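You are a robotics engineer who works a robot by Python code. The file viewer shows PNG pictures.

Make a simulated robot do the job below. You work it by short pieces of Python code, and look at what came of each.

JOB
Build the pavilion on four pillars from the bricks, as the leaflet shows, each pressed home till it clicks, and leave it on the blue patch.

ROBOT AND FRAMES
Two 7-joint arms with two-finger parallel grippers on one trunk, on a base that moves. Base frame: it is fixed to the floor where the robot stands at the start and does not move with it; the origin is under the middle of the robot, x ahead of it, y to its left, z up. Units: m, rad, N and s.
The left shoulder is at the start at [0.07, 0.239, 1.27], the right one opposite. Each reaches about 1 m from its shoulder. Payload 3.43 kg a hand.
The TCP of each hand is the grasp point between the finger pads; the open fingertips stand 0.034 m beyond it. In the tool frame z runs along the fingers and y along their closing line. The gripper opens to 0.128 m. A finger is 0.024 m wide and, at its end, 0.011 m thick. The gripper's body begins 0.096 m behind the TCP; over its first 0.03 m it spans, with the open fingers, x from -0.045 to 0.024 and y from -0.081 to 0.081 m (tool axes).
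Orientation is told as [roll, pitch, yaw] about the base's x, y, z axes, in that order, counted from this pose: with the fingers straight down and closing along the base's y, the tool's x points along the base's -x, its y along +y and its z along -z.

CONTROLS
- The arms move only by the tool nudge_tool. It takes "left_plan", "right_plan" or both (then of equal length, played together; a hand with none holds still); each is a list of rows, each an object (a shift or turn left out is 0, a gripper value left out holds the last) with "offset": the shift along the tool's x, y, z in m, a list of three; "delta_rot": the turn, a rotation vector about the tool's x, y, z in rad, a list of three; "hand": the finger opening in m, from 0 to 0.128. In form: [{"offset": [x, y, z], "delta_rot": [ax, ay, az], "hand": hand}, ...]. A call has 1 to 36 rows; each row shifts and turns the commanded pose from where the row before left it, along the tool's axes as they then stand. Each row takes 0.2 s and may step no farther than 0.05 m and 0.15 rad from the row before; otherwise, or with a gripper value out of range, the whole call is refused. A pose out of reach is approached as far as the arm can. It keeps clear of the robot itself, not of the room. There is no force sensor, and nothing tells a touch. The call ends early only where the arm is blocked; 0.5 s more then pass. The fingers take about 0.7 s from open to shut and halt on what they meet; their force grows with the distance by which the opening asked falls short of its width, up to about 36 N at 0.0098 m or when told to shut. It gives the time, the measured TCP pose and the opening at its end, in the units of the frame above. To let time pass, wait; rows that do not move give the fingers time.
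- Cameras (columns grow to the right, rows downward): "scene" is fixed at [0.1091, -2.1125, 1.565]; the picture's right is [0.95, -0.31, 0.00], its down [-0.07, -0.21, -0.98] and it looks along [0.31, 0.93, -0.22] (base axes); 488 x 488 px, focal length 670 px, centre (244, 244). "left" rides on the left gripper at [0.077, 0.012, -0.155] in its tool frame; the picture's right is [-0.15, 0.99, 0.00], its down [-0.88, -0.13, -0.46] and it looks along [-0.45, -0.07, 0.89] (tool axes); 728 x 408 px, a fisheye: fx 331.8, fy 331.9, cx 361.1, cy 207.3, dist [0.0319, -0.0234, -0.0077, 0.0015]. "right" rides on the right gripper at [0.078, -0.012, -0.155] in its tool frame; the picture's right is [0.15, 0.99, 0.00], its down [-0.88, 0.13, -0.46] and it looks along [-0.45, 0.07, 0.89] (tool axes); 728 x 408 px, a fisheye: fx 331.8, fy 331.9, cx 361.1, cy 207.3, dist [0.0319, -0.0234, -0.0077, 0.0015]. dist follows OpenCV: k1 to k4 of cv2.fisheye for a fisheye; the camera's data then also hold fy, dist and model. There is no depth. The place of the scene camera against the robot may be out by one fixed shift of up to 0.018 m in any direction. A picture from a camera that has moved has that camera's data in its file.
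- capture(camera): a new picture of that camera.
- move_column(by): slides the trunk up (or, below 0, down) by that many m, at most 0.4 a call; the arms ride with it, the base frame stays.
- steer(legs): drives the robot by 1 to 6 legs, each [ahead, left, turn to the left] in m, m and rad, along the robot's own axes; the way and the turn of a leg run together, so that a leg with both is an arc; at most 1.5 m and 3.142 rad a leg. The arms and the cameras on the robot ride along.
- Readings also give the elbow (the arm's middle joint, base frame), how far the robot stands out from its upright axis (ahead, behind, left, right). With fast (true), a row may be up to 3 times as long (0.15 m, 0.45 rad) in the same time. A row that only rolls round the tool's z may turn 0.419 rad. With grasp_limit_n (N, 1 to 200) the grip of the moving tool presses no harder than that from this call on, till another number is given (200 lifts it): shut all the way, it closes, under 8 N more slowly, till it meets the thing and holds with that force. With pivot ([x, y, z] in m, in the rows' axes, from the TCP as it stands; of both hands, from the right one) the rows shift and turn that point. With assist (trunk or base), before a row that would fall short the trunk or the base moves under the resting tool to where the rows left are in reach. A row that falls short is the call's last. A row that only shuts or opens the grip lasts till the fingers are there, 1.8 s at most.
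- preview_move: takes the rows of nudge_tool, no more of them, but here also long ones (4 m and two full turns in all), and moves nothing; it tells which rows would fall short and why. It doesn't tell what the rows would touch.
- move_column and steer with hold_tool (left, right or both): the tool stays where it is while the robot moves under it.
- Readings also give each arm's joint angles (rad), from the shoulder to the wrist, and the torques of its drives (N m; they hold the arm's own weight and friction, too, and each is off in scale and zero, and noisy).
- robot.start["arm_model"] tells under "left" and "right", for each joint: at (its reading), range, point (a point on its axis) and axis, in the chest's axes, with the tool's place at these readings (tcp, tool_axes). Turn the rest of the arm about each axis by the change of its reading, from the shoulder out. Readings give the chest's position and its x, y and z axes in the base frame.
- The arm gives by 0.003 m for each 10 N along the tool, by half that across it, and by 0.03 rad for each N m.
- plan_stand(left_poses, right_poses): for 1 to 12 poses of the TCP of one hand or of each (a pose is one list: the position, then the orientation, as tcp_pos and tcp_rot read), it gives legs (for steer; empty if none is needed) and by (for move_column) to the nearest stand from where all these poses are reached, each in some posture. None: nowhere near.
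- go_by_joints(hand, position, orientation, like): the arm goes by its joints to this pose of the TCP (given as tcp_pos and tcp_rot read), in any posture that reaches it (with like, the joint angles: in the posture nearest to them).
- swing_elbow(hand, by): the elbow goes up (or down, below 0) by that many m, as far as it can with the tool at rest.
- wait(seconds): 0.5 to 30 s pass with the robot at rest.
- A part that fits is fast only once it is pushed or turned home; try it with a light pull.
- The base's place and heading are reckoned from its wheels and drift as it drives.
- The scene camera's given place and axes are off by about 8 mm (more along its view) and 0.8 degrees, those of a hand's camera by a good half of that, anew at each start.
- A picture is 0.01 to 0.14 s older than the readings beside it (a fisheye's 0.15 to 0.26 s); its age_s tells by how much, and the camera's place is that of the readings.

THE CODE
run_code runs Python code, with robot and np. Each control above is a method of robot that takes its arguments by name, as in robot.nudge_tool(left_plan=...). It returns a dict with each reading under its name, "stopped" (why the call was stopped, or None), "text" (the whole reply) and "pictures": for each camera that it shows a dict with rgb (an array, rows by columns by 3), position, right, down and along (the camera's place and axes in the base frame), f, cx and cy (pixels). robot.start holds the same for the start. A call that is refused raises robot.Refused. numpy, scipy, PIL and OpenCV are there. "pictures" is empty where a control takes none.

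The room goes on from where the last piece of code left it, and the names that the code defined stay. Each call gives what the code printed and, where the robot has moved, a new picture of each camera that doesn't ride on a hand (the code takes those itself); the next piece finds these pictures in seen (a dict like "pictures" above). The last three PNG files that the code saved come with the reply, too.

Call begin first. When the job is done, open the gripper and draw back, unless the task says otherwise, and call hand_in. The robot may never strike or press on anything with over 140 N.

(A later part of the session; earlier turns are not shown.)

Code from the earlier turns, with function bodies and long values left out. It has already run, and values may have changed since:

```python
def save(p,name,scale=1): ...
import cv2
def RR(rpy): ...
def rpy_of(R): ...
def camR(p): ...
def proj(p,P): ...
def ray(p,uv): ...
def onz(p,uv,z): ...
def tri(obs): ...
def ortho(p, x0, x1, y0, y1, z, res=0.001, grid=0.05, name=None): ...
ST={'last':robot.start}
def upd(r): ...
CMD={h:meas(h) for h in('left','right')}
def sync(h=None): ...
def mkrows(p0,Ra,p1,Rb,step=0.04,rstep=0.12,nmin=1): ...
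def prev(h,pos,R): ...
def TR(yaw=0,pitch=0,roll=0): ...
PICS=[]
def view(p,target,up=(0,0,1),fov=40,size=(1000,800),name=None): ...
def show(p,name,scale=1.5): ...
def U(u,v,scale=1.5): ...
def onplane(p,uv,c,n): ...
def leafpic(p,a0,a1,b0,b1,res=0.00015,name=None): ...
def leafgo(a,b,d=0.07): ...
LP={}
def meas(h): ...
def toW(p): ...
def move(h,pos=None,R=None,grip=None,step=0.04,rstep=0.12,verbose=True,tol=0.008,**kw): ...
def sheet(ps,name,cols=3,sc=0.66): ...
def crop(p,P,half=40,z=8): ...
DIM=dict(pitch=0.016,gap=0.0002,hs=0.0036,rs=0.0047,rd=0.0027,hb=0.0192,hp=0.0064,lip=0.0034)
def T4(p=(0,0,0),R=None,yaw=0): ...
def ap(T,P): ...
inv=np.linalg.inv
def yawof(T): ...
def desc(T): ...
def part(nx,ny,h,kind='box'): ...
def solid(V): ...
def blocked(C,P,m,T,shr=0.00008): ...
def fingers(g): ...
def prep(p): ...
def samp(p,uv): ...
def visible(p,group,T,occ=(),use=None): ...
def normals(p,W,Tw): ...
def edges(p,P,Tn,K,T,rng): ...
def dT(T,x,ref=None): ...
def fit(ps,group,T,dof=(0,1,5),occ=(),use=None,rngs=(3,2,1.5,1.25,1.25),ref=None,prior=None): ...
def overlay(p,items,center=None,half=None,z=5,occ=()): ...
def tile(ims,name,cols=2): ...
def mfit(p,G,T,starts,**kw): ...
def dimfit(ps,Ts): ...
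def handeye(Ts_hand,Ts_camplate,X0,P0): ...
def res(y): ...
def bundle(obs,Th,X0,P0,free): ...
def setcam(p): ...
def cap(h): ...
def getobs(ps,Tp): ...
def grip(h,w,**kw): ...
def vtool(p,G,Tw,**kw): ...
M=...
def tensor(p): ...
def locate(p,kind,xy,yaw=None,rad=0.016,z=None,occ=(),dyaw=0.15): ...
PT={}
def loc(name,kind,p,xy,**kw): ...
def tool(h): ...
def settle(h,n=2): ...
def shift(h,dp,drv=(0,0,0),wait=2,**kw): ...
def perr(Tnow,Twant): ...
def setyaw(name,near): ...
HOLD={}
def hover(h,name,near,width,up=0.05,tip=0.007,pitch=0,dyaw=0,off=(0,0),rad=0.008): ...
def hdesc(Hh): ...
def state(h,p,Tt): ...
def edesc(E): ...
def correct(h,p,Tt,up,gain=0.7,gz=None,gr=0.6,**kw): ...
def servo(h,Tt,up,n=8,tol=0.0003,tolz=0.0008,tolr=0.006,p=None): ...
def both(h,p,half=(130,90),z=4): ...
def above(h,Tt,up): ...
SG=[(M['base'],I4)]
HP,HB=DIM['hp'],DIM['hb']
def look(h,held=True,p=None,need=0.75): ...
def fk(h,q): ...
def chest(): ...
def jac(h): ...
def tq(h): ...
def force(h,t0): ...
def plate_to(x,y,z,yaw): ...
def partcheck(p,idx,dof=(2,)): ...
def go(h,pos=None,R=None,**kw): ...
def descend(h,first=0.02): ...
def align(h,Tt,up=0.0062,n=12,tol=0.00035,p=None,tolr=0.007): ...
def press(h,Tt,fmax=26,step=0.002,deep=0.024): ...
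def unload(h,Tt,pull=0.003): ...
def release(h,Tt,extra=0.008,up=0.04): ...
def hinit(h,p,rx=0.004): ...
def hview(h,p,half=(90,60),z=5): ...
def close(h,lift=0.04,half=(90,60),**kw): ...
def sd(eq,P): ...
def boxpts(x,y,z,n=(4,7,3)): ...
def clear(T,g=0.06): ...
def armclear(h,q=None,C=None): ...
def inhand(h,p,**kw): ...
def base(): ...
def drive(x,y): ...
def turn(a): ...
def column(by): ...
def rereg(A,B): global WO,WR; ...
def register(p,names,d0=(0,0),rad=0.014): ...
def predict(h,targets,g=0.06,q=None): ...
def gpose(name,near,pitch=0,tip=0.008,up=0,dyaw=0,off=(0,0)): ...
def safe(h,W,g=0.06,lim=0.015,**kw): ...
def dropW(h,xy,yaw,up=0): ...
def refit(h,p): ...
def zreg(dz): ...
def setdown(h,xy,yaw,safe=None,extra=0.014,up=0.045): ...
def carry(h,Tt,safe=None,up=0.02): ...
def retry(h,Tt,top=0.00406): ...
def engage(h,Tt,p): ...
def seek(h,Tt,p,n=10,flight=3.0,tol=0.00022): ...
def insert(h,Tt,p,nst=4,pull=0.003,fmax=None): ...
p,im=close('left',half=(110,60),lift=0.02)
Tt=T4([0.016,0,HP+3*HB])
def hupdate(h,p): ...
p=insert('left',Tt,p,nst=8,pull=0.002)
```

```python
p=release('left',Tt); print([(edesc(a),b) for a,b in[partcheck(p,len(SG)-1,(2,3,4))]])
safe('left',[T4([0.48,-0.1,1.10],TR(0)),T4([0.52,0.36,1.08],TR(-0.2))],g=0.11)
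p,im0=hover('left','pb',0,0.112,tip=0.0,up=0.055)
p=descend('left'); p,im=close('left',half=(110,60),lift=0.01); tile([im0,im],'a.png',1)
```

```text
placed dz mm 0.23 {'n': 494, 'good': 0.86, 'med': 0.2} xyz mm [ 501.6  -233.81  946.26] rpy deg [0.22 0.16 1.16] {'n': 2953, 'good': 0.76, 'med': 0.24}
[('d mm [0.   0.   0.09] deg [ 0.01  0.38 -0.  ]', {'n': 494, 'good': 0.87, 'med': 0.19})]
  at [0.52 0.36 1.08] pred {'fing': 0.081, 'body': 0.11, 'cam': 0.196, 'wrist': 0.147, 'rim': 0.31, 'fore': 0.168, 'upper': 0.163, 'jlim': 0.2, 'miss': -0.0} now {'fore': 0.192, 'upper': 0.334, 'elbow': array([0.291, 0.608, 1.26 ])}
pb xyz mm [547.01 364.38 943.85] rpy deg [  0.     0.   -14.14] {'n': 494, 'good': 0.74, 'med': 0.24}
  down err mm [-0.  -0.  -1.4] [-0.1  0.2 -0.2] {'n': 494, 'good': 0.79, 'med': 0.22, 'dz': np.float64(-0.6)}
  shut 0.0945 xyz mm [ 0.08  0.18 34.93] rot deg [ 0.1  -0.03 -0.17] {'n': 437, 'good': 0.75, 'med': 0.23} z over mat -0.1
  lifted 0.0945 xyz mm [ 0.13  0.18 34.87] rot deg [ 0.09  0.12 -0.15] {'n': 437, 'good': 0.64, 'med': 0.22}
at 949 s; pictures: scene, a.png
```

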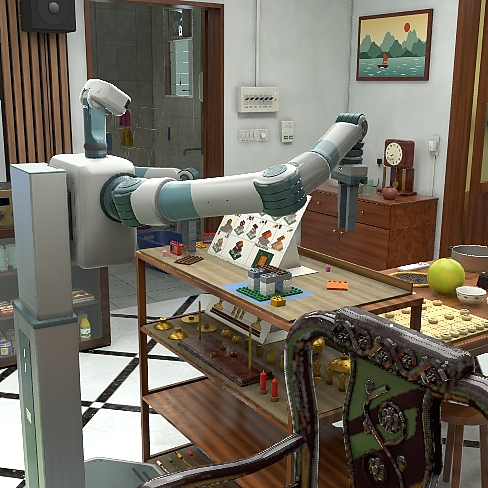

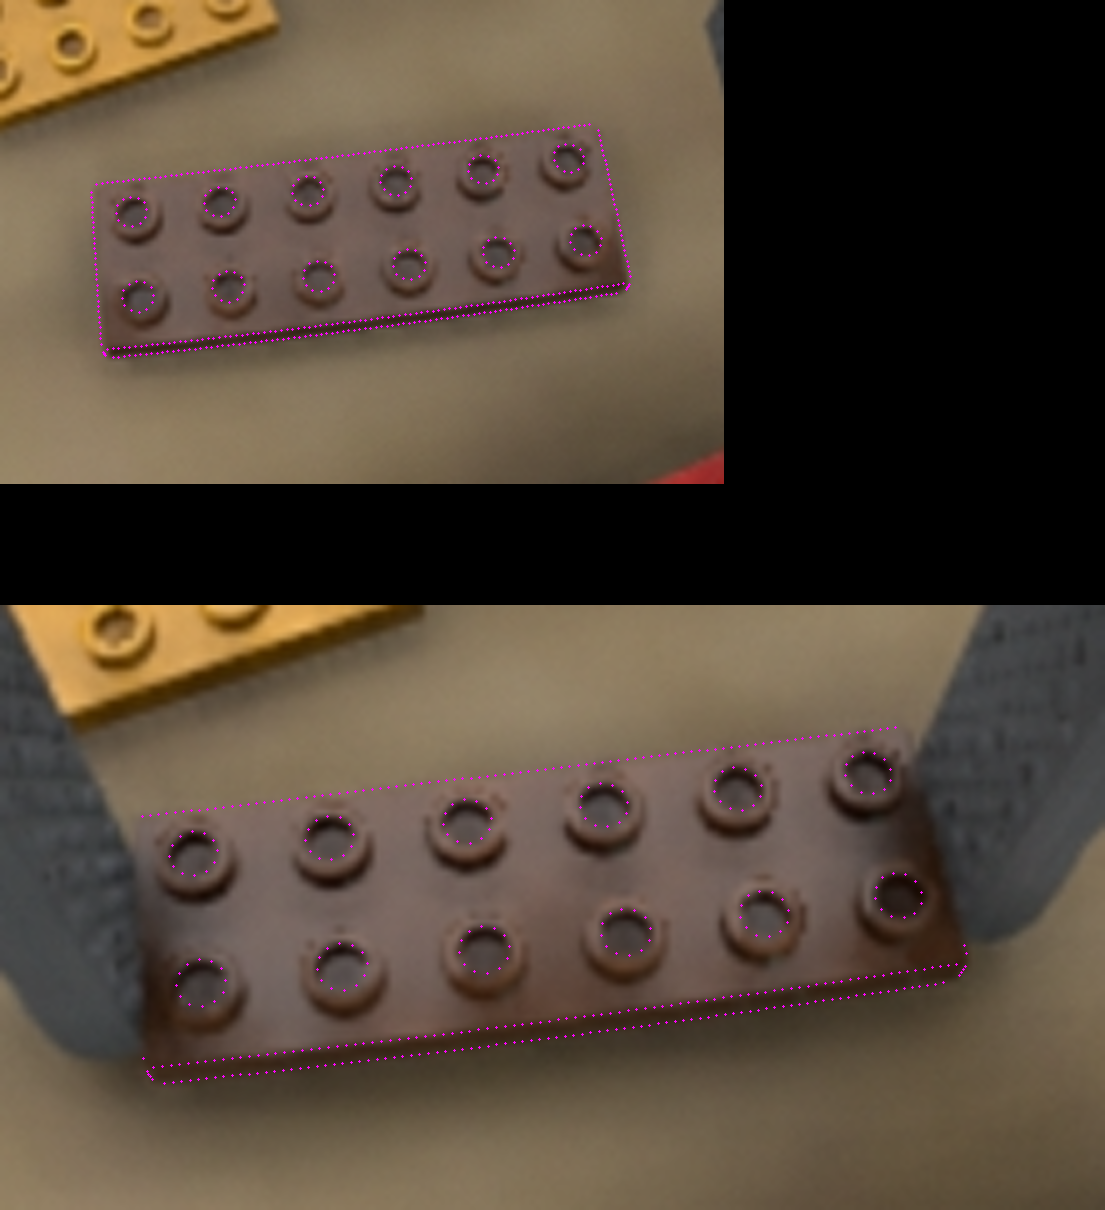

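```python
def carry(h,Tt,safe=None,up=0.02,step=0.015):
    W=above(h,Tt,up); z=max(W[2,3],CMD[h][0][2]) if safe is None else safe
    if z>CMD[h][0][2]+0.002: move(h,np.r_[CMD[h][0][:2],z],verbose=False,step=0.01)
    move(h,np.r_[W[:2,3],z],W[:3,:3],verbose=False,step=step,rstep=0.07); go(h,W[:3,3],W[:3,:3],step=0.008)
    p=look(h); H=HOLD[h]; Hn,i=inhand(h,p,prior=(0.01,0.002,0.004,0.01,0.03,0.02)); P=M[H['kind']]['st']+[0,0,DIM['hs']]
    d=np.linalg.norm(proj(p,ap(p['Ttool']@Hn,P))-proj(p,ap(p['Ttool']@H['H'],P)),axis=1).max()
    print('  carried',hdesc(Hn),i,'moved px',round(d,2),edesc(state(h,p,Tt)),p['info'])
    if d>0.8: tile([both(h,p)],'a.png',1); raise RuntimeError('part moved in hand')
    return p
Tt=T4([-0.016,0,HP+3*HB])
p=carry('left',Tt@T4([-0.001,0,0]),safe=1.07,up=0.018,step=0.018)
p=align('left',Tt@T4([-0.0008,0,0]),p=p,up=0.0085,tolr=0.004,tol=0.0004); tile([both('left',p,half=(140,100))],'a.png',1)
```

```text
carried xyz mm [ 0.08  0.18 35.07] rot deg [-0.05  0.63 -0.19] {'n': 437, 'good': 0.75, 'med': 0.24} moved px 0.2 d mm [-0.9  -1.77 17.66] deg [-0.49 -0.47 -0.09] {'n': 2114, 'good': 0.77, 'med': 0.25}
  aligned 4 d mm [0.32 0.09 8.17] deg [-0.09 -0.01 -0.04] {'n': 2096, 'good': 0.77, 'med': 0.25}
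at 963 s; pictures: scene, a.png
```

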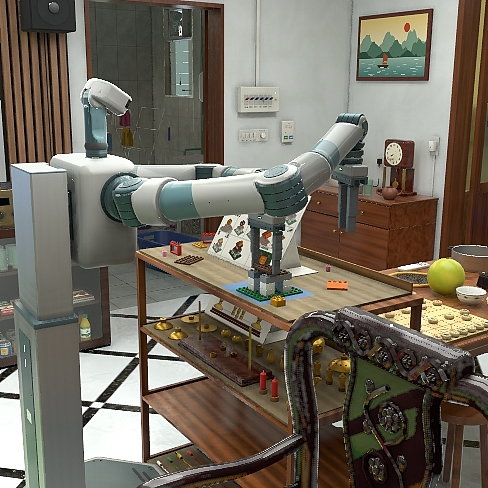

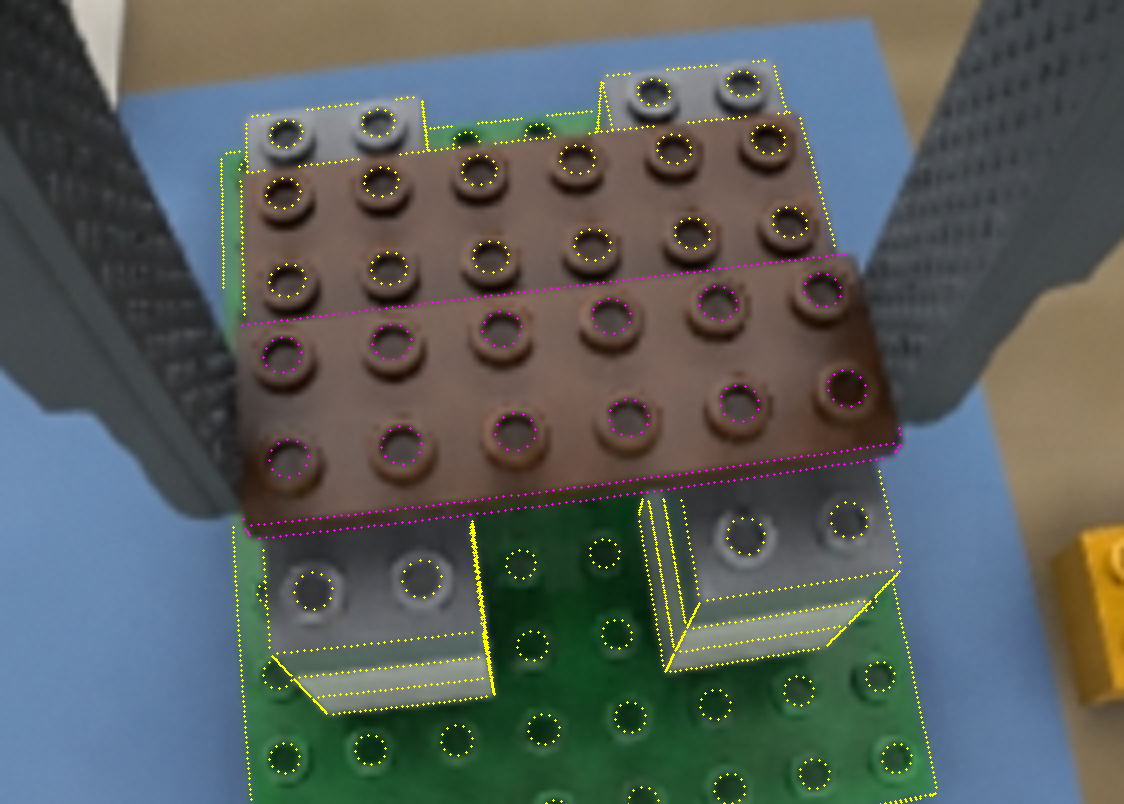

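```python
t0=tq('left')
for k in range(3):
    E=state('left',p,Tt)
    if E[2,3]<0.0058: break
    shift('left',[(-0.0008-E[0,3])*0.5,-E[1,3]*0.5,max(-0.002,0.0052-E[2,3])]); p=look('left'); print(edesc(state('left',p,Tt)),np.round(force('left',t0),1))
assert state('left',p,Tt)[2,3]<0.0059
p=insert('left',Tt,p,nst=8,pull=0.002); tile([both('left',p,half=(140,100))],'a.png',1)
```

```text
d mm [-0.96  0.03  7.11] deg [-0.14  0.   -0.08] [0.4 0.3 0.9]
d mm [-1.2   0.16  4.36] deg [-0.18 -0.02 -0.13] [ 0.9 -0.2  0.1]
  cmd 2.4 d mm [-0.87 -0.06  3.65] deg [ 0.03  0.01 -0.05] F [-0.8  1.4  3.4] 0.78
  cmd 0.9 d mm [-0.8  -0.25  3.61] deg [ 0.08 -0.13  0.01] F [-1.4  2.6  7.9] 0.77
  seek 3.1 d mm [ 0.23 -0.01  2.95] deg [ 0.15 -0.07 -0.  ] F [-0.7 -1.1  1.4] 0.79
  seek 2.3 d mm [0.22 0.01 2.95] deg [ 0.12 -0.09 -0.01] F [-0.7 -1.4  3.4] 0.78
  cmd -0.2 d mm [0.18 0.05 2.74] deg [-0.15  0.39 -0.08] F [ 0.5 -0.5  6.9] 0.8 slip [0.1 0.  0. ] 0.81
  cmd -2.7 d mm [0.17 0.05 2.61] deg [-0.2   0.37 -0.09] F [-0.6 -1.3 11.9] 0.8 slip [ 0.1  0.  -0. ] 0.81
  cmd -5.2 d mm [0.19 0.04 2.35] deg [-0.17  0.36 -0.06] F [ 0.5  0.6 17.7] 0.8 slip [0.  0.  0.1] 0.82
  cmd -7.7 d mm [0.19 0.03 1.69] deg [-0.39  0.34 -0.1 ] F [-1.  -0.8 17.2] 0.79 slip [ 0.1 -0.   0. ] 0.81
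  cmd -10.2 d mm [ 0.15  0.04 -0.43] deg [-0.3   0.95 -0.12] F [ 0.4  0.8 22.2] 0.78 slip [ 0.1 -0.   0.2] 0.87
  cmd -12.7 d mm [ 0.16  0.04 -0.74] deg [-0.08  0.83 -0.13] F [ 0.   1.5 27.4] 0.79 slip [0.1 0.  0.2] 0.88
  cmd -15.2 d mm [ 0.18  0.02 -0.78] deg [-0.06  0.84 -0.13] F [ 0.8  1.7 32.2] 0.78 slip [0.1 0.  0.2] 0.88
  unloaded d mm [ 0.28  0.03 -0.59] deg [ 0.01 -0.2  -0.06] plate z 0.9445
  pulled   d mm [ 0.27  0.03 -0.55] deg [ 0.01 -0.19 -0.06] plate z 0.9462 [-0.5 -0.  -1.4]
at 976 s; pictures: scene, a.png
```

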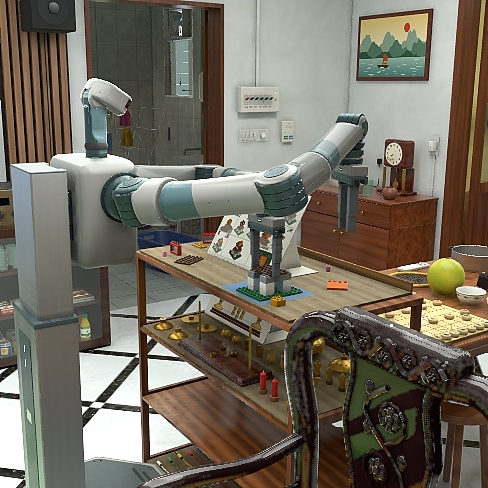

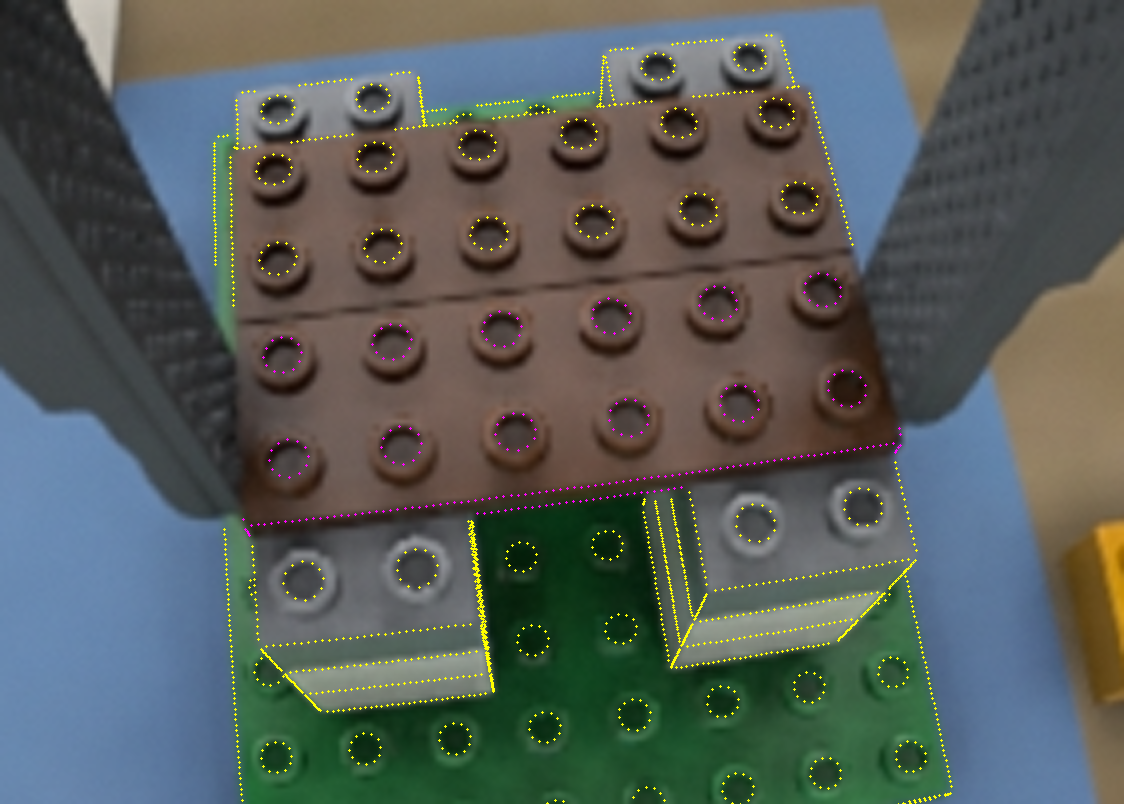

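```python
p=release('left',Tt); print([(edesc(a),b) for a,b in[partcheck(p,len(SG)-1,(2,3,4))]])
go('left',[0.48,-0.15,1.11],TR(0)); go('left',[0.47,0.30,1.11],TR(0.5))
go('right',[0.46,-0.37,1.11],TR(0),grip=0.05)
p,im0=hover('right','yb',0,0.05,tip=0.007,up=0.06,rad=0.01)
p=descend('right'); p,im=close('right')
Z5=HP+3*HB+HP
Tt=T4([0,0,Z5])
p=carry('right',Tt,safe=1.085,up=0.015)
p=align('right',Tt,p=p,up=0.006); tile([im,both('right',p)],'a.png',1)
```

```text
placed dz mm 0.1 {'n': 400, 'good': 0.93, 'med': 0.18} xyz mm [ 501.73 -234.65  943.33] rpy deg [0.08 0.14 1.06] {'n': 2816, 'good': 0.79, 'med': 0.25}
[('d mm [ 0.   -0.   -0.02] deg [-0.03  0.3  -0.  ]', {'n': 400, 'good': 0.93, 'med': 0.19})]
yb xyz mm [ 449.85 -352.44  943.85] rpy deg [ 0.    0.   -1.06] {'n': 234, 'good': 0.97, 'med': 0.17}
  (corrected [ 2.5 -1.2 -1.2] [-0.003 -0.003 -0.001] )
  down err mm [-0.7 -0.2 -0.2] [-0.3 -0.3 -0.2] {'n': 234, 'good': 0.94, 'med': 0.2}
  shut 0.0305 xyz mm [-0.32 -0.25 41.9 ] rot deg [-0.31 -0.28  0.46] {'n': 172, 'good': 0.92, 'med': 0.21} z over mat -0.2
  lifted 0.0305 xyz mm [-0.47 -0.27 42.19] rot deg [-0.32 -0.32  0.48] {'n': 173, 'good': 0.84, 'med': 0.23}
  carried xyz mm [-0.16 -0.26 41.5 ] rot deg [-0.25 -0.22  0.57] {'n': 173, 'good': 0.93, 'med': 0.2} moved px 0.14 d mm [-0.11 -1.57 13.59] deg [-0.27 -0.59 -0.04] {'n': 2127, 'good': 0.73, 'med': 0.22}
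  aligned 4 d mm [0.04 0.21 5.13] deg [ 0.01 -0.18 -0.05] {'n': 2118, 'good': 0.75, 'med': 0.22}
at 1008 s; pictures: scene, a.png
```

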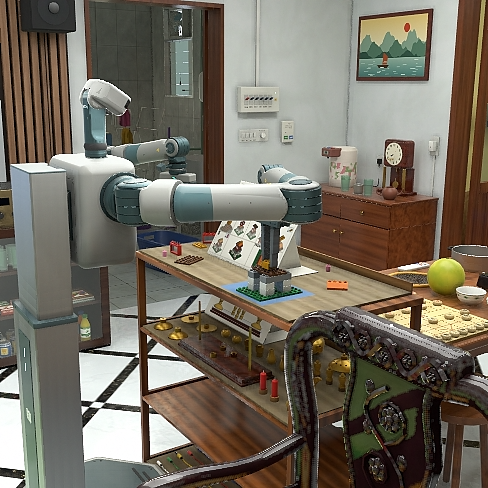

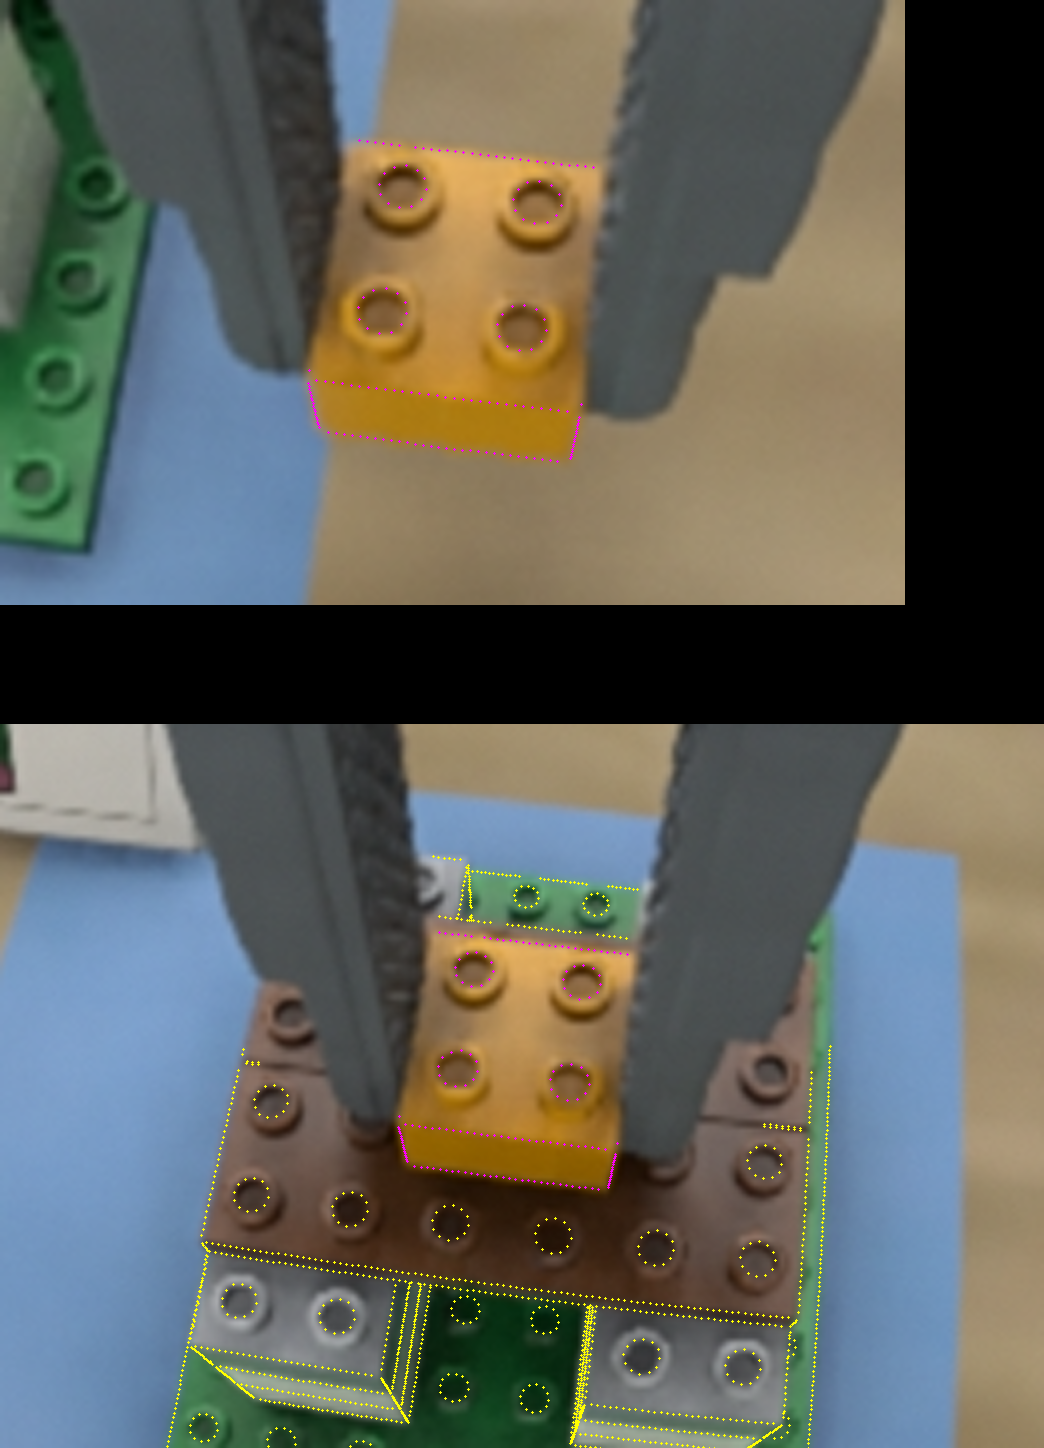

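```python
hupdate('right',p)
p=insert('right',Tt,p,nst=4,pull=0.002); p=release('right',Tt)
go('right',[0.50,-0.30,1.15],TR(0)); go('right',[0.55,-0.52,1.24],TR(-0.3))
T=PT['r2'][1]; ims=[]
go('left',[0.44,0.34,1.06],TR(0,-0.2),grip=0.128); q=cap('left'); c=T[:3,3]+[0,0,0.02]; ims.append(view(q,c,fov=24,size=(700,500))['rgb'])
go('left',[0.50,0.36,1.07],TR(1.57,0.0)); go('left',[0.53,0.38,1.06],TR(3.1,-0.2)); q=cap('left'); ims.append(view(q,c,fov=24,size=(700,500))['rgb']); print(clear(q['Ttool'],0.128))
go('left',[0.48,0.35,1.07],TR(1.57,0.0),grip=0.04)
ims.append(leafpic(LP['b'],-0.10,-0.04,0.022,0.068,0.000086)); ims.append(leafpic(LP['g'],-0.02,0.04,0.012,0.058,0.000086))
tile(ims,'a.png',2)
```

```text
in hand now xyz mm [-0.21 -0.24 41.71] rot deg [-0.19 -0.21  0.61] {'n': 172, 'good': 0.94, 'med': 0.24}
  cmd 3.6 d mm [-0.48  0.26  5.05] deg [ 0.16 -0.05  0.11] F [-0.5  0.2  0.8] 0.77
  cmd 2.1 d mm [-0.48  0.17  3.65] deg [ 0.15 -0.06  0.13] F [ 1.  -0.1  1.9] 0.76
  cmd 0.6 d mm [ 0.12 -0.3   2.64] deg [ 0.07 -0.05  0.1 ] F [-0.9  0.2  4.5] 0.76
  seek 1.3 d mm [ 0.12 -0.34  2.65] deg [ 0.09 -0.06  0.08] F [ 0.9 -0.3  2.4] 0.77
  seek 1.0 d mm [ 0.1  -0.34  2.69] deg [ 0.09 -0.09  0.09] F [ 1.  -0.3  2.7] 0.76
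  seek 0.9 d mm [ 0.12 -0.32  2.66] deg [ 0.1  -0.06  0.11] F [ 1.3 -0.3  2.5] 0.75
  seek 0.6 d mm [ 0.09 -0.34  2.71] deg [ 0.04 -0.07  0.07] F [-0.1 -1.7  4.3] 0.76
  seek 1.2 d mm [ 0.1  -0.32  2.6 ] deg [-0.   -0.07  0.07] F [ 1.  -0.2  2.2] 0.77
  seek 0.9 d mm [ 0.11 -0.32  2.63] deg [ 0.   -0.09  0.05] F [ 1.2 -2.   4.7] 0.76
  seek 1.7 d mm [ 0.11 -0.33  2.58] deg [ 0.04 -0.11  0.05] F [ 1.2 -0.3  2.8] 0.78
  seek 1.6 d mm [ 0.11 -0.33  2.65] deg [ 0.02 -0.09  0.05] F [ 1.  -0.2  2.5] 0.76
  seek 1.3 d mm [ 0.11 -0.33  2.63] deg [ 0.04 -0.07  0.06] F [ 0.9 -1.6  2. ] 0.76
  seek 0.9 d mm [ 0.11 -0.32  2.58] deg [ 0.03 -0.09  0.07] F [ 0.8 -1.3  2.8] 0.76
  cmd -1.1 d mm [ 0.1 -0.3  2.6] deg [ 0.1  -0.16  0.  ] F [ 1.  -0.7  6.4] 0.76 slip [-0.  0. -0.] 0.97
  cmd -3.1 d mm [ 0.11 -0.28  2.24] deg [ 0.12 -0.15 -0.04] F [ 0.4 -1.3 10.9] 0.76 slip [-0.  0.  0.] 0.98
  cmd -5.1 d mm [ 0.2  -0.21 -0.32] deg [ 0.12 -0.34  0.05] F [ 0.2 -1.5 10.8] 0.77 slip [-0.1  0.  -0.1] 0.95
  cmd -7.1 d mm [ 0.2  -0.17 -0.37] deg [ 0.04 -0.3   0.  ] F [ 0.2 -1.4 13.5] 0.76 slip [-0.   0.  -0.1] 0.96
  cmd -9.1 d mm [ 0.17 -0.18 -0.4 ] deg [-0.1  -0.26  0.04] F [-0.4 -1.7 17.6] 0.76 slip [-0.   0.  -0.1] 0.97
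  cmd -11.1 d mm [ 0.25 -0.1  -0.64] deg [-0.23 -0.32  0.07] F [-0.2 -2.3 21.8] 0.75 slip [-0.   0.1 -0.1] 0.95
  cmd -13.1 d mm [ 0.24 -0.07 -0.68] deg [-0.16 -0.24  0.08] F [-1.  -2.9 27. ] 0.76 slip [-0.   0.1 -0.1] 0.98
  unloaded d mm [ 0.23 -0.16 -0.68] deg [-0.18 -0.05  0.24] plate z 0.9436
  pulled   d mm [ 0.21 -0.18 -0.61] deg [-0.18 -0.05  0.24] plate z 0.9474 [ 0.7  0.2 -2.4]
  placed dz mm 0.11 {'n': 234, 'good': 0.96, 'med': 0.17} xyz mm [ 500.31 -231.72  945.75] rpy deg [-0.07  0.29  0.95] {'n': 2670, 'good': 0.71, 'med': 0.23}
  (corrected [1.1 2.5 2.1] [-0.002  0.005 -0.   ] )
{'fing': 0.073, 'body': 0.095, 'cam': 0.064, 'wrist': 0.101, 'rim': 0.291}
at 1046 s; pictures: scene, a.png
```

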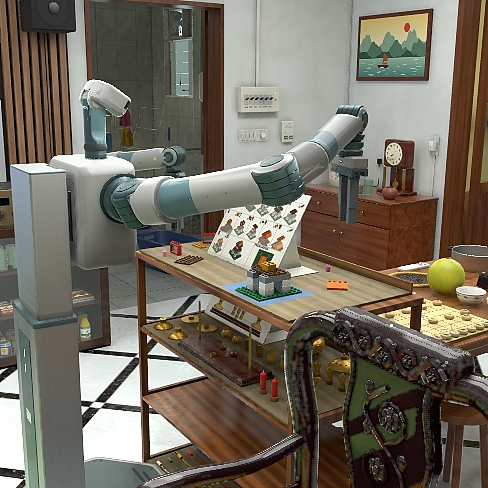

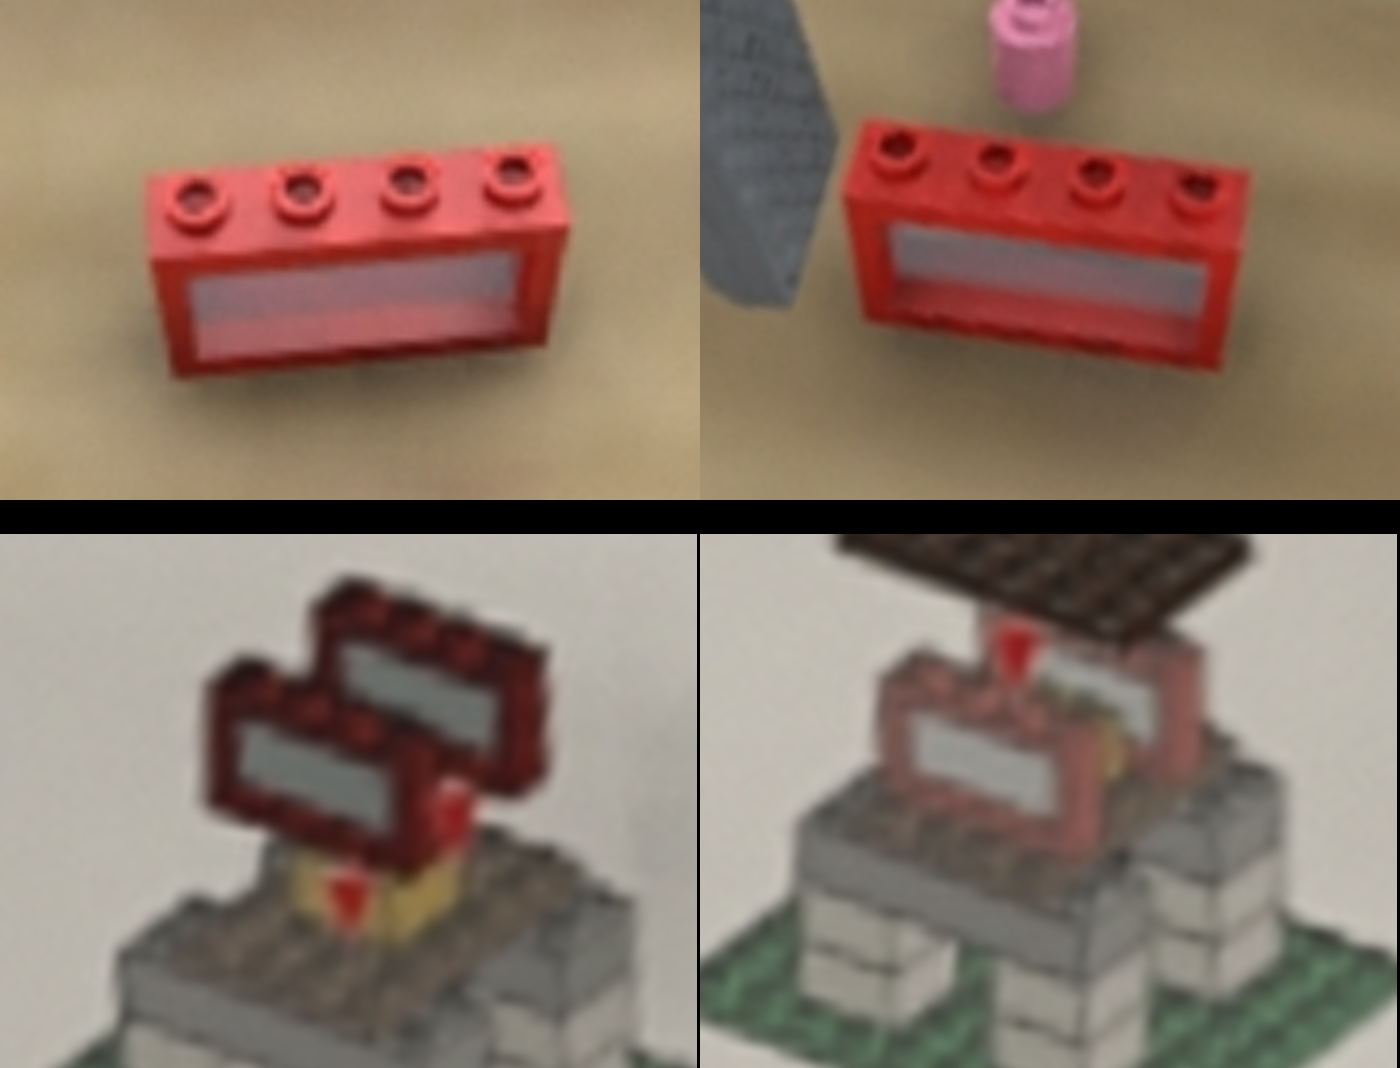

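```python
qs=[q for q in PICS[-2:]]; ims=[]
def planepic(p,T,o,ax,ay,w,h,res=0.0001):
    a,b=np.meshgrid(np.arange(-w/2,w/2,res),np.arange(h/2,-h/2,-res))
    uv=proj(p,ap(T,np.array(o)+a[...,None]*np.array(ax)+b[...,None]*np.array(ay))).astype(np.float32)
    return cv2.remap(p['rgb'],uv[...,0],uv[...,1],cv2.INTER_CUBIC)
for q in qs:
    T,i=locate(q,'win',PT['r2'][1][:2,3],yaw=yawof(PT['r2'][1]),rad=0.006,dyaw=0.05); s=np.sign(ap(inv(T),q['position'])[1]); print(desc(T),i,ap(inv(T),q['position']))
    im=planepic(q,T,[0,s*0.008,0.0192],[-s,0,0],[0,0,1],0.075,0.05); ims.append(im); print(im[::20,330:420].mean(1).round().astype(int).tolist())
tile(ims,'a.png',2)
```

```text
xyz mm [475.4  338.16 943.85] rpy deg [ 0.    0.   90.18] {'n': 310, 'good': 0.86, 'med': 0.3} [0.0148 0.1395 0.2458]
[[227, 105, 105], [231, 105, 105], [222, 97, 95], [172, 53, 48], [143, 33, 24], [136, 46, 39], [143, 82, 80], [149, 104, 107], [149, 105, 110], [148, 104, 109], [148, 104, 109], [151, 103, 107], [157, 101, 104], [169, 102, 104], [177, 102, 103], [178, 101, 101], [178, 100, 99], [178, 99, 99], [160, 82, 82], [114, 41, 38], [84, 19, 13], [82, 31, 21], [89, 56, 42], [88, 69, 52], [88, 74, 55]]
xyz mm [477.7  338.09 943.85] rpy deg [ 0.    0.   89.68] {'n': 298, 'good': 0.72, 'med': 0.4} [ 0.0273 -0.1539  0.2471]
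[[176, 50, 47], [179, 52, 48], [184, 54, 50], [174, 42, 35], [164, 34, 25], [149, 50, 43], [125, 80, 77], [111, 92, 93], [119, 93, 96], [122, 92, 95], [124, 92, 94], [128, 90, 93], [132, 82, 84], [140, 69, 69], [144, 55, 54], [149, 52, 50], [153, 54, 52], [156, 57, 54], [151, 53, 50], [130, 33, 29], [111, 23, 16], [106, 40, 29], [103, 66, 50], [96, 77, 58], [93, 79, 60]]
at 1046 s; pictures: a.png
```

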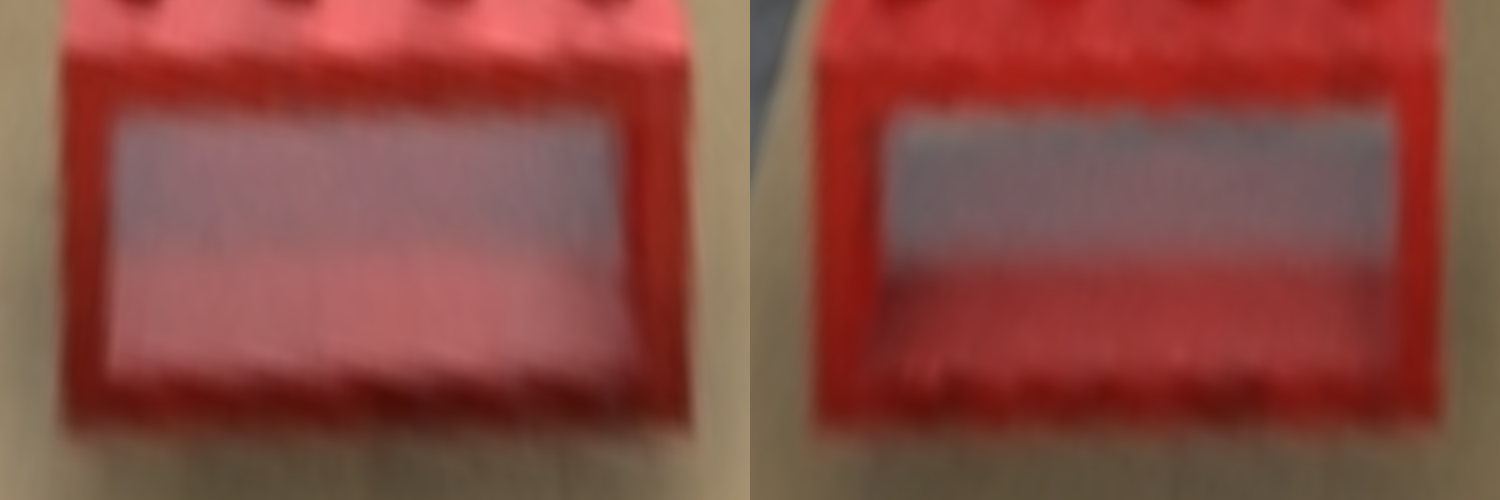

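```python
p,im0=hover('left','r2',1.57,0.036,tip=0.0265,up=0.04)
p=descend('left',first=0.018); p,im=close('left',half=(70,90),lift=0.03)
Tt=T4([0,0.024,Z5]); To=Tt@T4([0,0.003,0])
p=carry('left',To,safe=1.125,up=0.034,step=0.018)
tile([im,both('left',p,half=(120,110))],'a.png',2)
```

```text
r2 xyz mm [476.57 336.08 943.85] rpy deg [ 0.    0.   89.61] {'n': 384, 'good': 0.84, 'med': 0.2}
  down err mm [-0.4 -0.1 -0.5] [-0.1 -0.  -0.2] {'n': 379, 'good': 0.63, 'med': 0.37}
  shut 0.014 xyz mm [-0.81  0.35 62.07] rot deg [ 0.03 -0.09 -0.08] {'n': 214, 'good': 0.66, 'med': 0.26} z over mat -0.7
  lifted 0.014 xyz mm [-1.07  0.21 62.72] rot deg [ 0.02 -0.1   0.11] {'n': 214, 'good': 0.74, 'med': 0.28}
  carried xyz mm [-0.96  0.17 62.61] rot deg [-0.    0.11  0.14] {'n': 214, 'good': 0.77, 'med': 0.21} moved px 0.23 d mm [-0.24  0.59 35.82] deg [-0.15 -0.19 -0.06] {'n': 2004, 'good': 0.73, 'med': 0.21}
at 1063 s; pictures: scene, a.png
```

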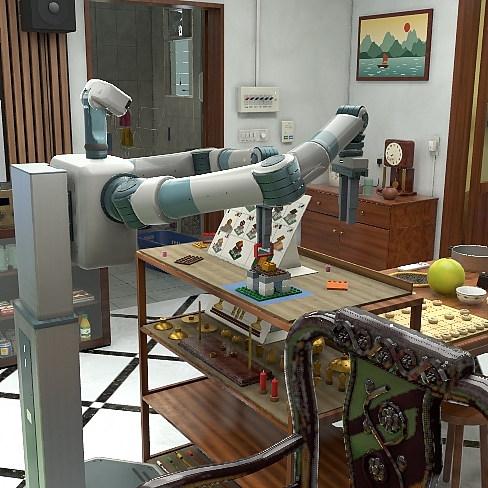

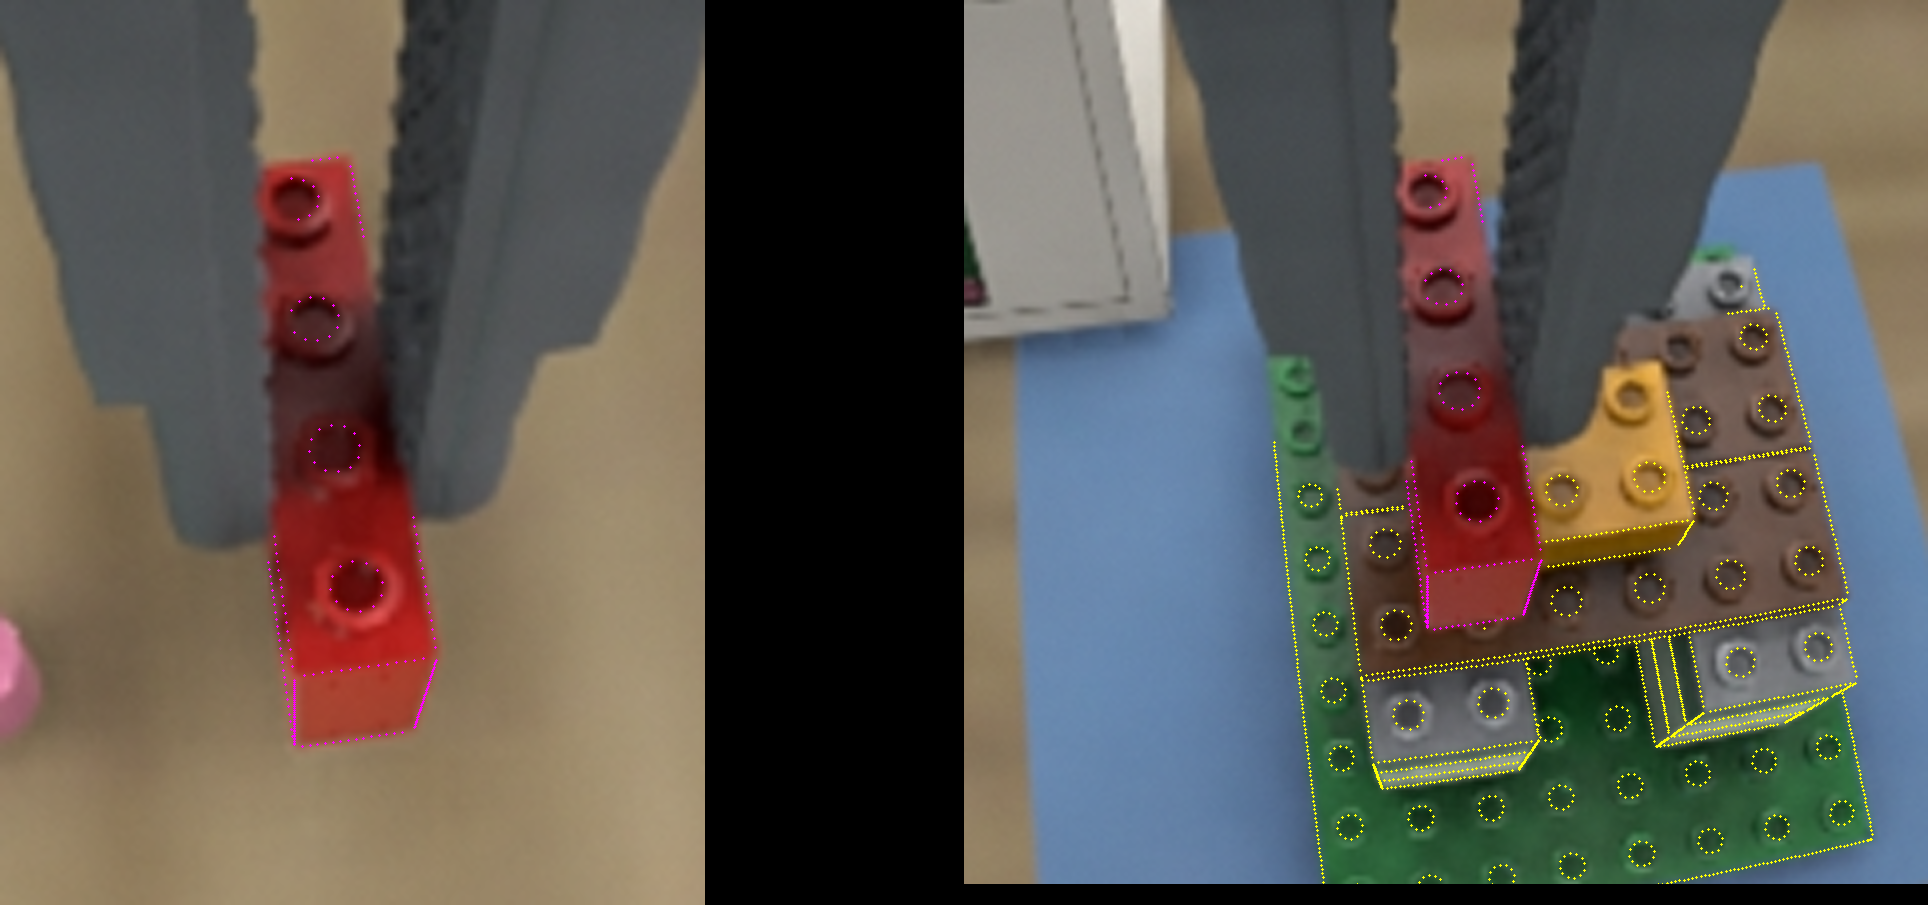

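```python
def beside(h,Tt,off,p,tops=(0.022,0.010)):
    for up in tops:
        correct(h,p,Tt@T4(np.r_[np.array(off)*0.0025,0]),up,gain=0.8,gz=0.9,step=0.006); p=look(h); print('  ',edesc(state(h,p,Tt)),p['info']['good'])
    return align(h,Tt@T4(np.r_[np.array(off)*0.0005,0]),p=p,up=0.0062,tolr=0.005,tol=0.0004)
p=beside('left',Tt,(0,1),p)
p=insert('left',Tt,p,nst=4,pull=0.002); tile([both('left',p,half=(120,110))],'a.png',1)
```

```text
d mm [-0.03  2.74 24.42] deg [-0.12 -0.22 -0.01] 0.75
   d mm [ 0.35  2.76 11.51] deg [-0.1  -0.18 -0.01] 0.75
  aligned 4 d mm [0.14 0.17 6.19] deg [-0.05 -0.15 -0.02] {'n': 1941, 'good': 0.75, 'med': 0.22}
  cmd 4.2 d mm [-0.2   0.71  5.18] deg [-0.05 -0.16 -0.01] F [0.1 0.3 0.1] 0.76
  cmd 2.7 d mm [0.13 0.06 3.41] deg [-0.12 -0.11 -0.07] F [-0.3 -1.3  1.4] 0.76
  cmd 1.2 d mm [0.15 0.05 3.07] deg [-0.21 -0.14 -0.05] F [-0.1 -2.   4.4] 0.75
  cmd -0.8 d mm [-0.04  0.08  3.  ] deg [-0.25  0.12 -0.1 ] F [ 0.2 -2.6  7. ] 0.76 slip [ 0.2  0.  -0.1] 0.8
  cmd -2.8 d mm [-0.07  0.09  2.69] deg [-0.37  0.08 -0.1 ] F [-0.8 -2.  10.4] 0.75 slip [ 0.2 -0.  -0.1] 0.78
  cmd -4.8 d mm [-0.02  0.08  0.03] deg [-0.36  0.1  -0.05] F [-0.1 -2.4  9.4] 0.75 slip [ 0.2 -0.  -0.1] 0.78
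  cmd -6.8 d mm [ 0.01  0.07 -0.  ] deg [-0.29 -0.12 -0.11] F [ 0.1 -1.4 12.8] 0.77 slip [ 0.1 -0.  -0.1] 0.79
  cmd -8.8 d mm [-0.01  0.07 -0.02] deg [-0.25 -0.07 -0.04] F [-0.  -1.5 17.3] 0.74 slip [ 0.1 -0.  -0.1] 0.79
  cmd -10.8 d mm [ 0.02  0.06 -0.1 ] deg [-0.25 -0.07 -0.08] F [-0.4 -0.9 20.9] 0.76 slip [ 0.1 -0.  -0.1] 0.79
  cmd -12.8 d mm [ 0.    0.11 -0.06] deg [-0.23 -0.05 -0.06] F [-0.4 -0.7 26.2] 0.77 slip [ 0.1 -0.  -0.1] 0.77
  unloaded d mm [ 0.16  0.08 -0.12] deg [ 0.   -0.24 -0.03] plate z 0.944
  pulled   d mm [ 0.13  0.1  -0.07] deg [-0.27 -0.25 -0.01] plate z 0.9461 [ 1.1 -0.3 -2.8]
at 1079 s; pictures: scene, a.png
```

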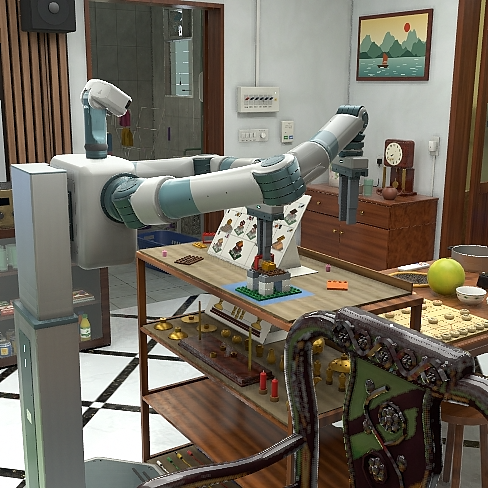

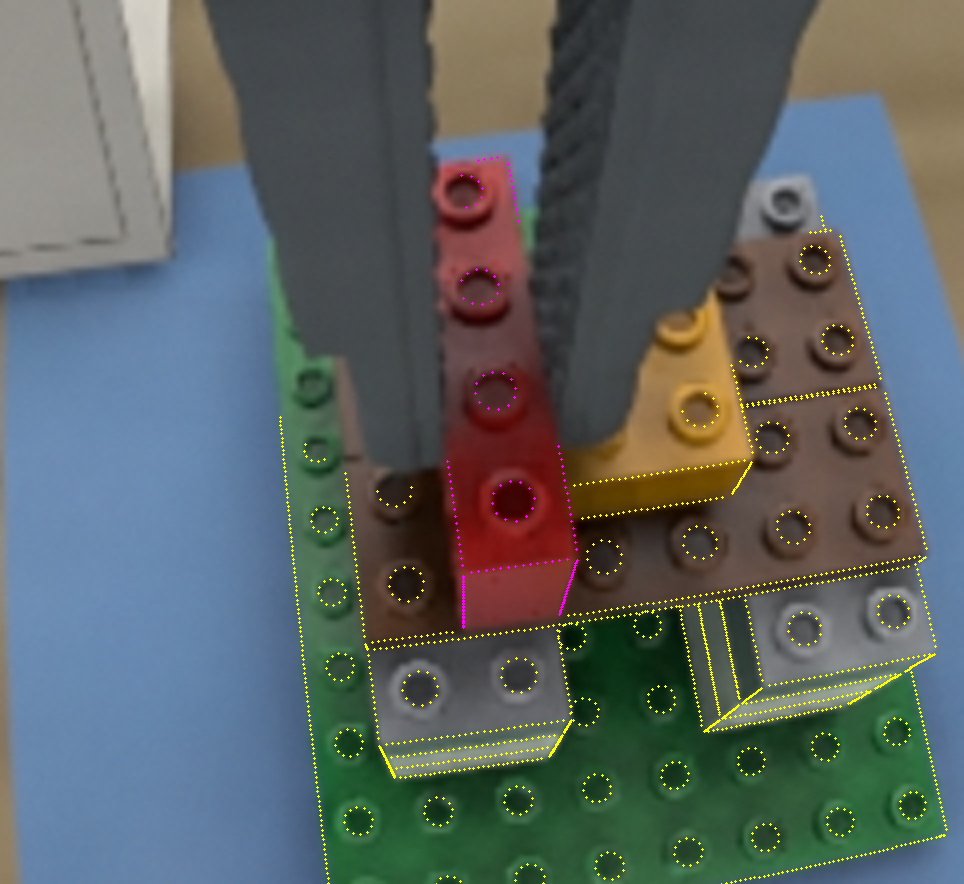

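```python
p=release('left',Tt); print([(edesc(a),b) for a,b in[partcheck(p,len(SG)-1,(2,4))]])
safe('left',[T4([0.48,-0.1,1.14],TR(0)),T4([0.56,0.40,1.11],TR(0))],g=0.036,grip=0.036)
for near in(-0.55,2.6): print(predict('left',[T4([0.62,0.42,1.09],TR(near/2)),gpose('r1',near,up=0.04,tip=0.0265),gpose('r1',near,tip=0.0265)],0.036))
print(ST['last']['text'].split('\n')[-6:])
```

```text
placed dz mm -0.24 {'n': 332, 'good': 0.68, 'med': 0.3} xyz mm [ 500.   -230.88  944.69] rpy deg [-0.09  0.24  0.93] {'n': 2362, 'good': 0.73, 'med': 0.22}
[('d mm [ 0.    0.   -0.33] deg [-0.    0.06  0.  ]', {'n': 332, 'good': 0.67, 'med': 0.29})]
  (corrected [-2.7 -1.4 -1.7] [0.003 0.001 0.003] )
  at [0.56 0.4  1.11] pred {'fing': 0.068, 'body': 0.098, 'cam': 0.181, 'wrist': 0.133, 'rim': 0.284, 'fore': 0.165, 'upper': 0.183, 'jlim': 0.2, 'miss': -0.0} now {'fore': 0.173, 'upper': 0.343, 'elbow': array([0.293, 0.607, 1.28 ])}
({'fing': 0.083, 'body': 0.045, 'cam': 0.119, 'wrist': 0.086, 'rim': 0.15, 'fore': 0.098, 'upper': 0.262, 'jlim': -0.2, 'miss': -0.0}, array([ 1.49,  0.91, -1.49,  1.39, -1.62,  1.58, -3.21]), array([0.363, 0.554, 1.239]))
({'fing': 0.082, 'body': 0.056, 'cam': 0.037, 'wrist': 0.084, 'rim': 0.15, 'fore': 0.097, 'upper': 0.264, 'jlim': 0.25, 'miss': -0.0}, array([ 1.51,  0.91, -1.52,  1.39, -1.61,  1.57, -0.06]), array([0.363, 0.554, 1.242]))
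["left joints allow a turn about the tool's z of: [0.524, -5.411]", 'trunk travel left (down, up): [-0.74, 0.2]', 'robot x, y, heading: [0.257, -0.1591, 0.3]', 'stands out: [0.609, 0.299, 0.687, 0.687]', 'chest position: [0.2601, -0.1623, 1.2582]', 'chest axes: [[0.9552, 0.296, -0.0035], [-0.296, 0.9552, 0.0002], [0.0034, 0.0008, 1.0]]']
at 1089 s; pictures: scene
```

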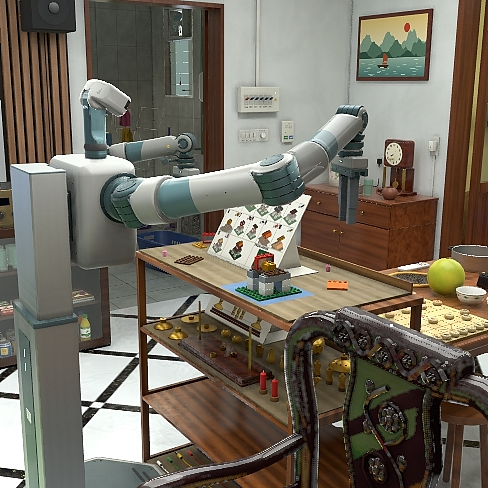

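```python
safe('left',[T4([0.58,0.42,1.09],TR(1.3)),T4([0.62,0.43,1.09],TR(2.5)),gpose('r1',2.6,up=0.04,tip=0.026)],g=0.036)
p,im0=hover('left','r1',2.6,0.036,tip=0.026,up=0.04)
p=descend('left',first=0.018); p,im=close('left',half=(70,90),lift=0.04)
safe('left',[T4([0.56,0.42,1.06],TR(2.0)),T4([0.50,0.38,1.08],TR(0.3))],g=0.016,step=0.015,rstep=0.08)
Tt=T4([0,-0.024,Z5]); To=Tt@T4([0,-0.003,0])
p=carry('left',To,safe=1.14,up=0.034,step=0.018)
tile([im,both('left',p,half=(120,110))],'a.png',2); print(ST['last']['left_joint angles'])
```

```text
(corrected [ 2.1 -1.6 -1.6] [-0.003 -0.003 -0.   ] )
  at [0.676 0.424 1.044] pred {'fing': 0.082, 'body': 0.056, 'cam': 0.057, 'wrist': 0.086, 'rim': 0.15, 'fore': 0.101, 'upper': 0.272, 'jlim': 0.25, 'miss': -0.0} now {'fore': 0.103, 'upper': 0.275, 'elbow': array([0.359, 0.558, 1.257])}
r1 xyz mm [678.31 421.79 943.85] rpy deg [  0.    0.  147.6] {'n': 384, 'good': 0.71, 'med': 0.3}
  down err mm [ 0.4  0.2 -0.2] [0.1 0.1 0.3] {'n': 379, 'good': 0.58, 'med': 0.43}
  shut 0.0145 xyz mm [-0.36  0.38 61.03] rot deg [-0.03 -0.13 -0.13] {'n': 218, 'good': 0.74, 'med': 0.32} z over mat -0.8
  lifted 0.0145 xyz mm [-0.54  0.31 61.43] rot deg [-0.04 -0.15 -0.08] {'n': 218, 'good': 0.76, 'med': 0.28}
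  at [0.5  0.38 1.08] pred {'fing': 0.086, 'body': 0.056, 'cam': 0.043, 'wrist': 0.082, 'rim': 0.173, 'fore': 0.098, 'upper': 0.281, 'jlim': 0.29, 'miss': -0.0} now {'fore': 0.208, 'upper': 0.358, 'elbow': array([0.266, 0.621, 1.264])}
  carried xyz mm [-0.52  0.14 61.63] rot deg [-0.11  0.25 -0.1 ] {'n': 218, 'good': 0.71, 'med': 0.24} moved px 0.52 d mm [-0.48 -1.91 34.1 ] deg [ 0.08 -0.48  0.09] {'n': 2589, 'good': 0.75, 'med': 0.21}
[1.71, -0.293, -1.482, 1.269, -1.463, 1.655, -1.538]
at 1125 s; pictures: scene, a.png
```

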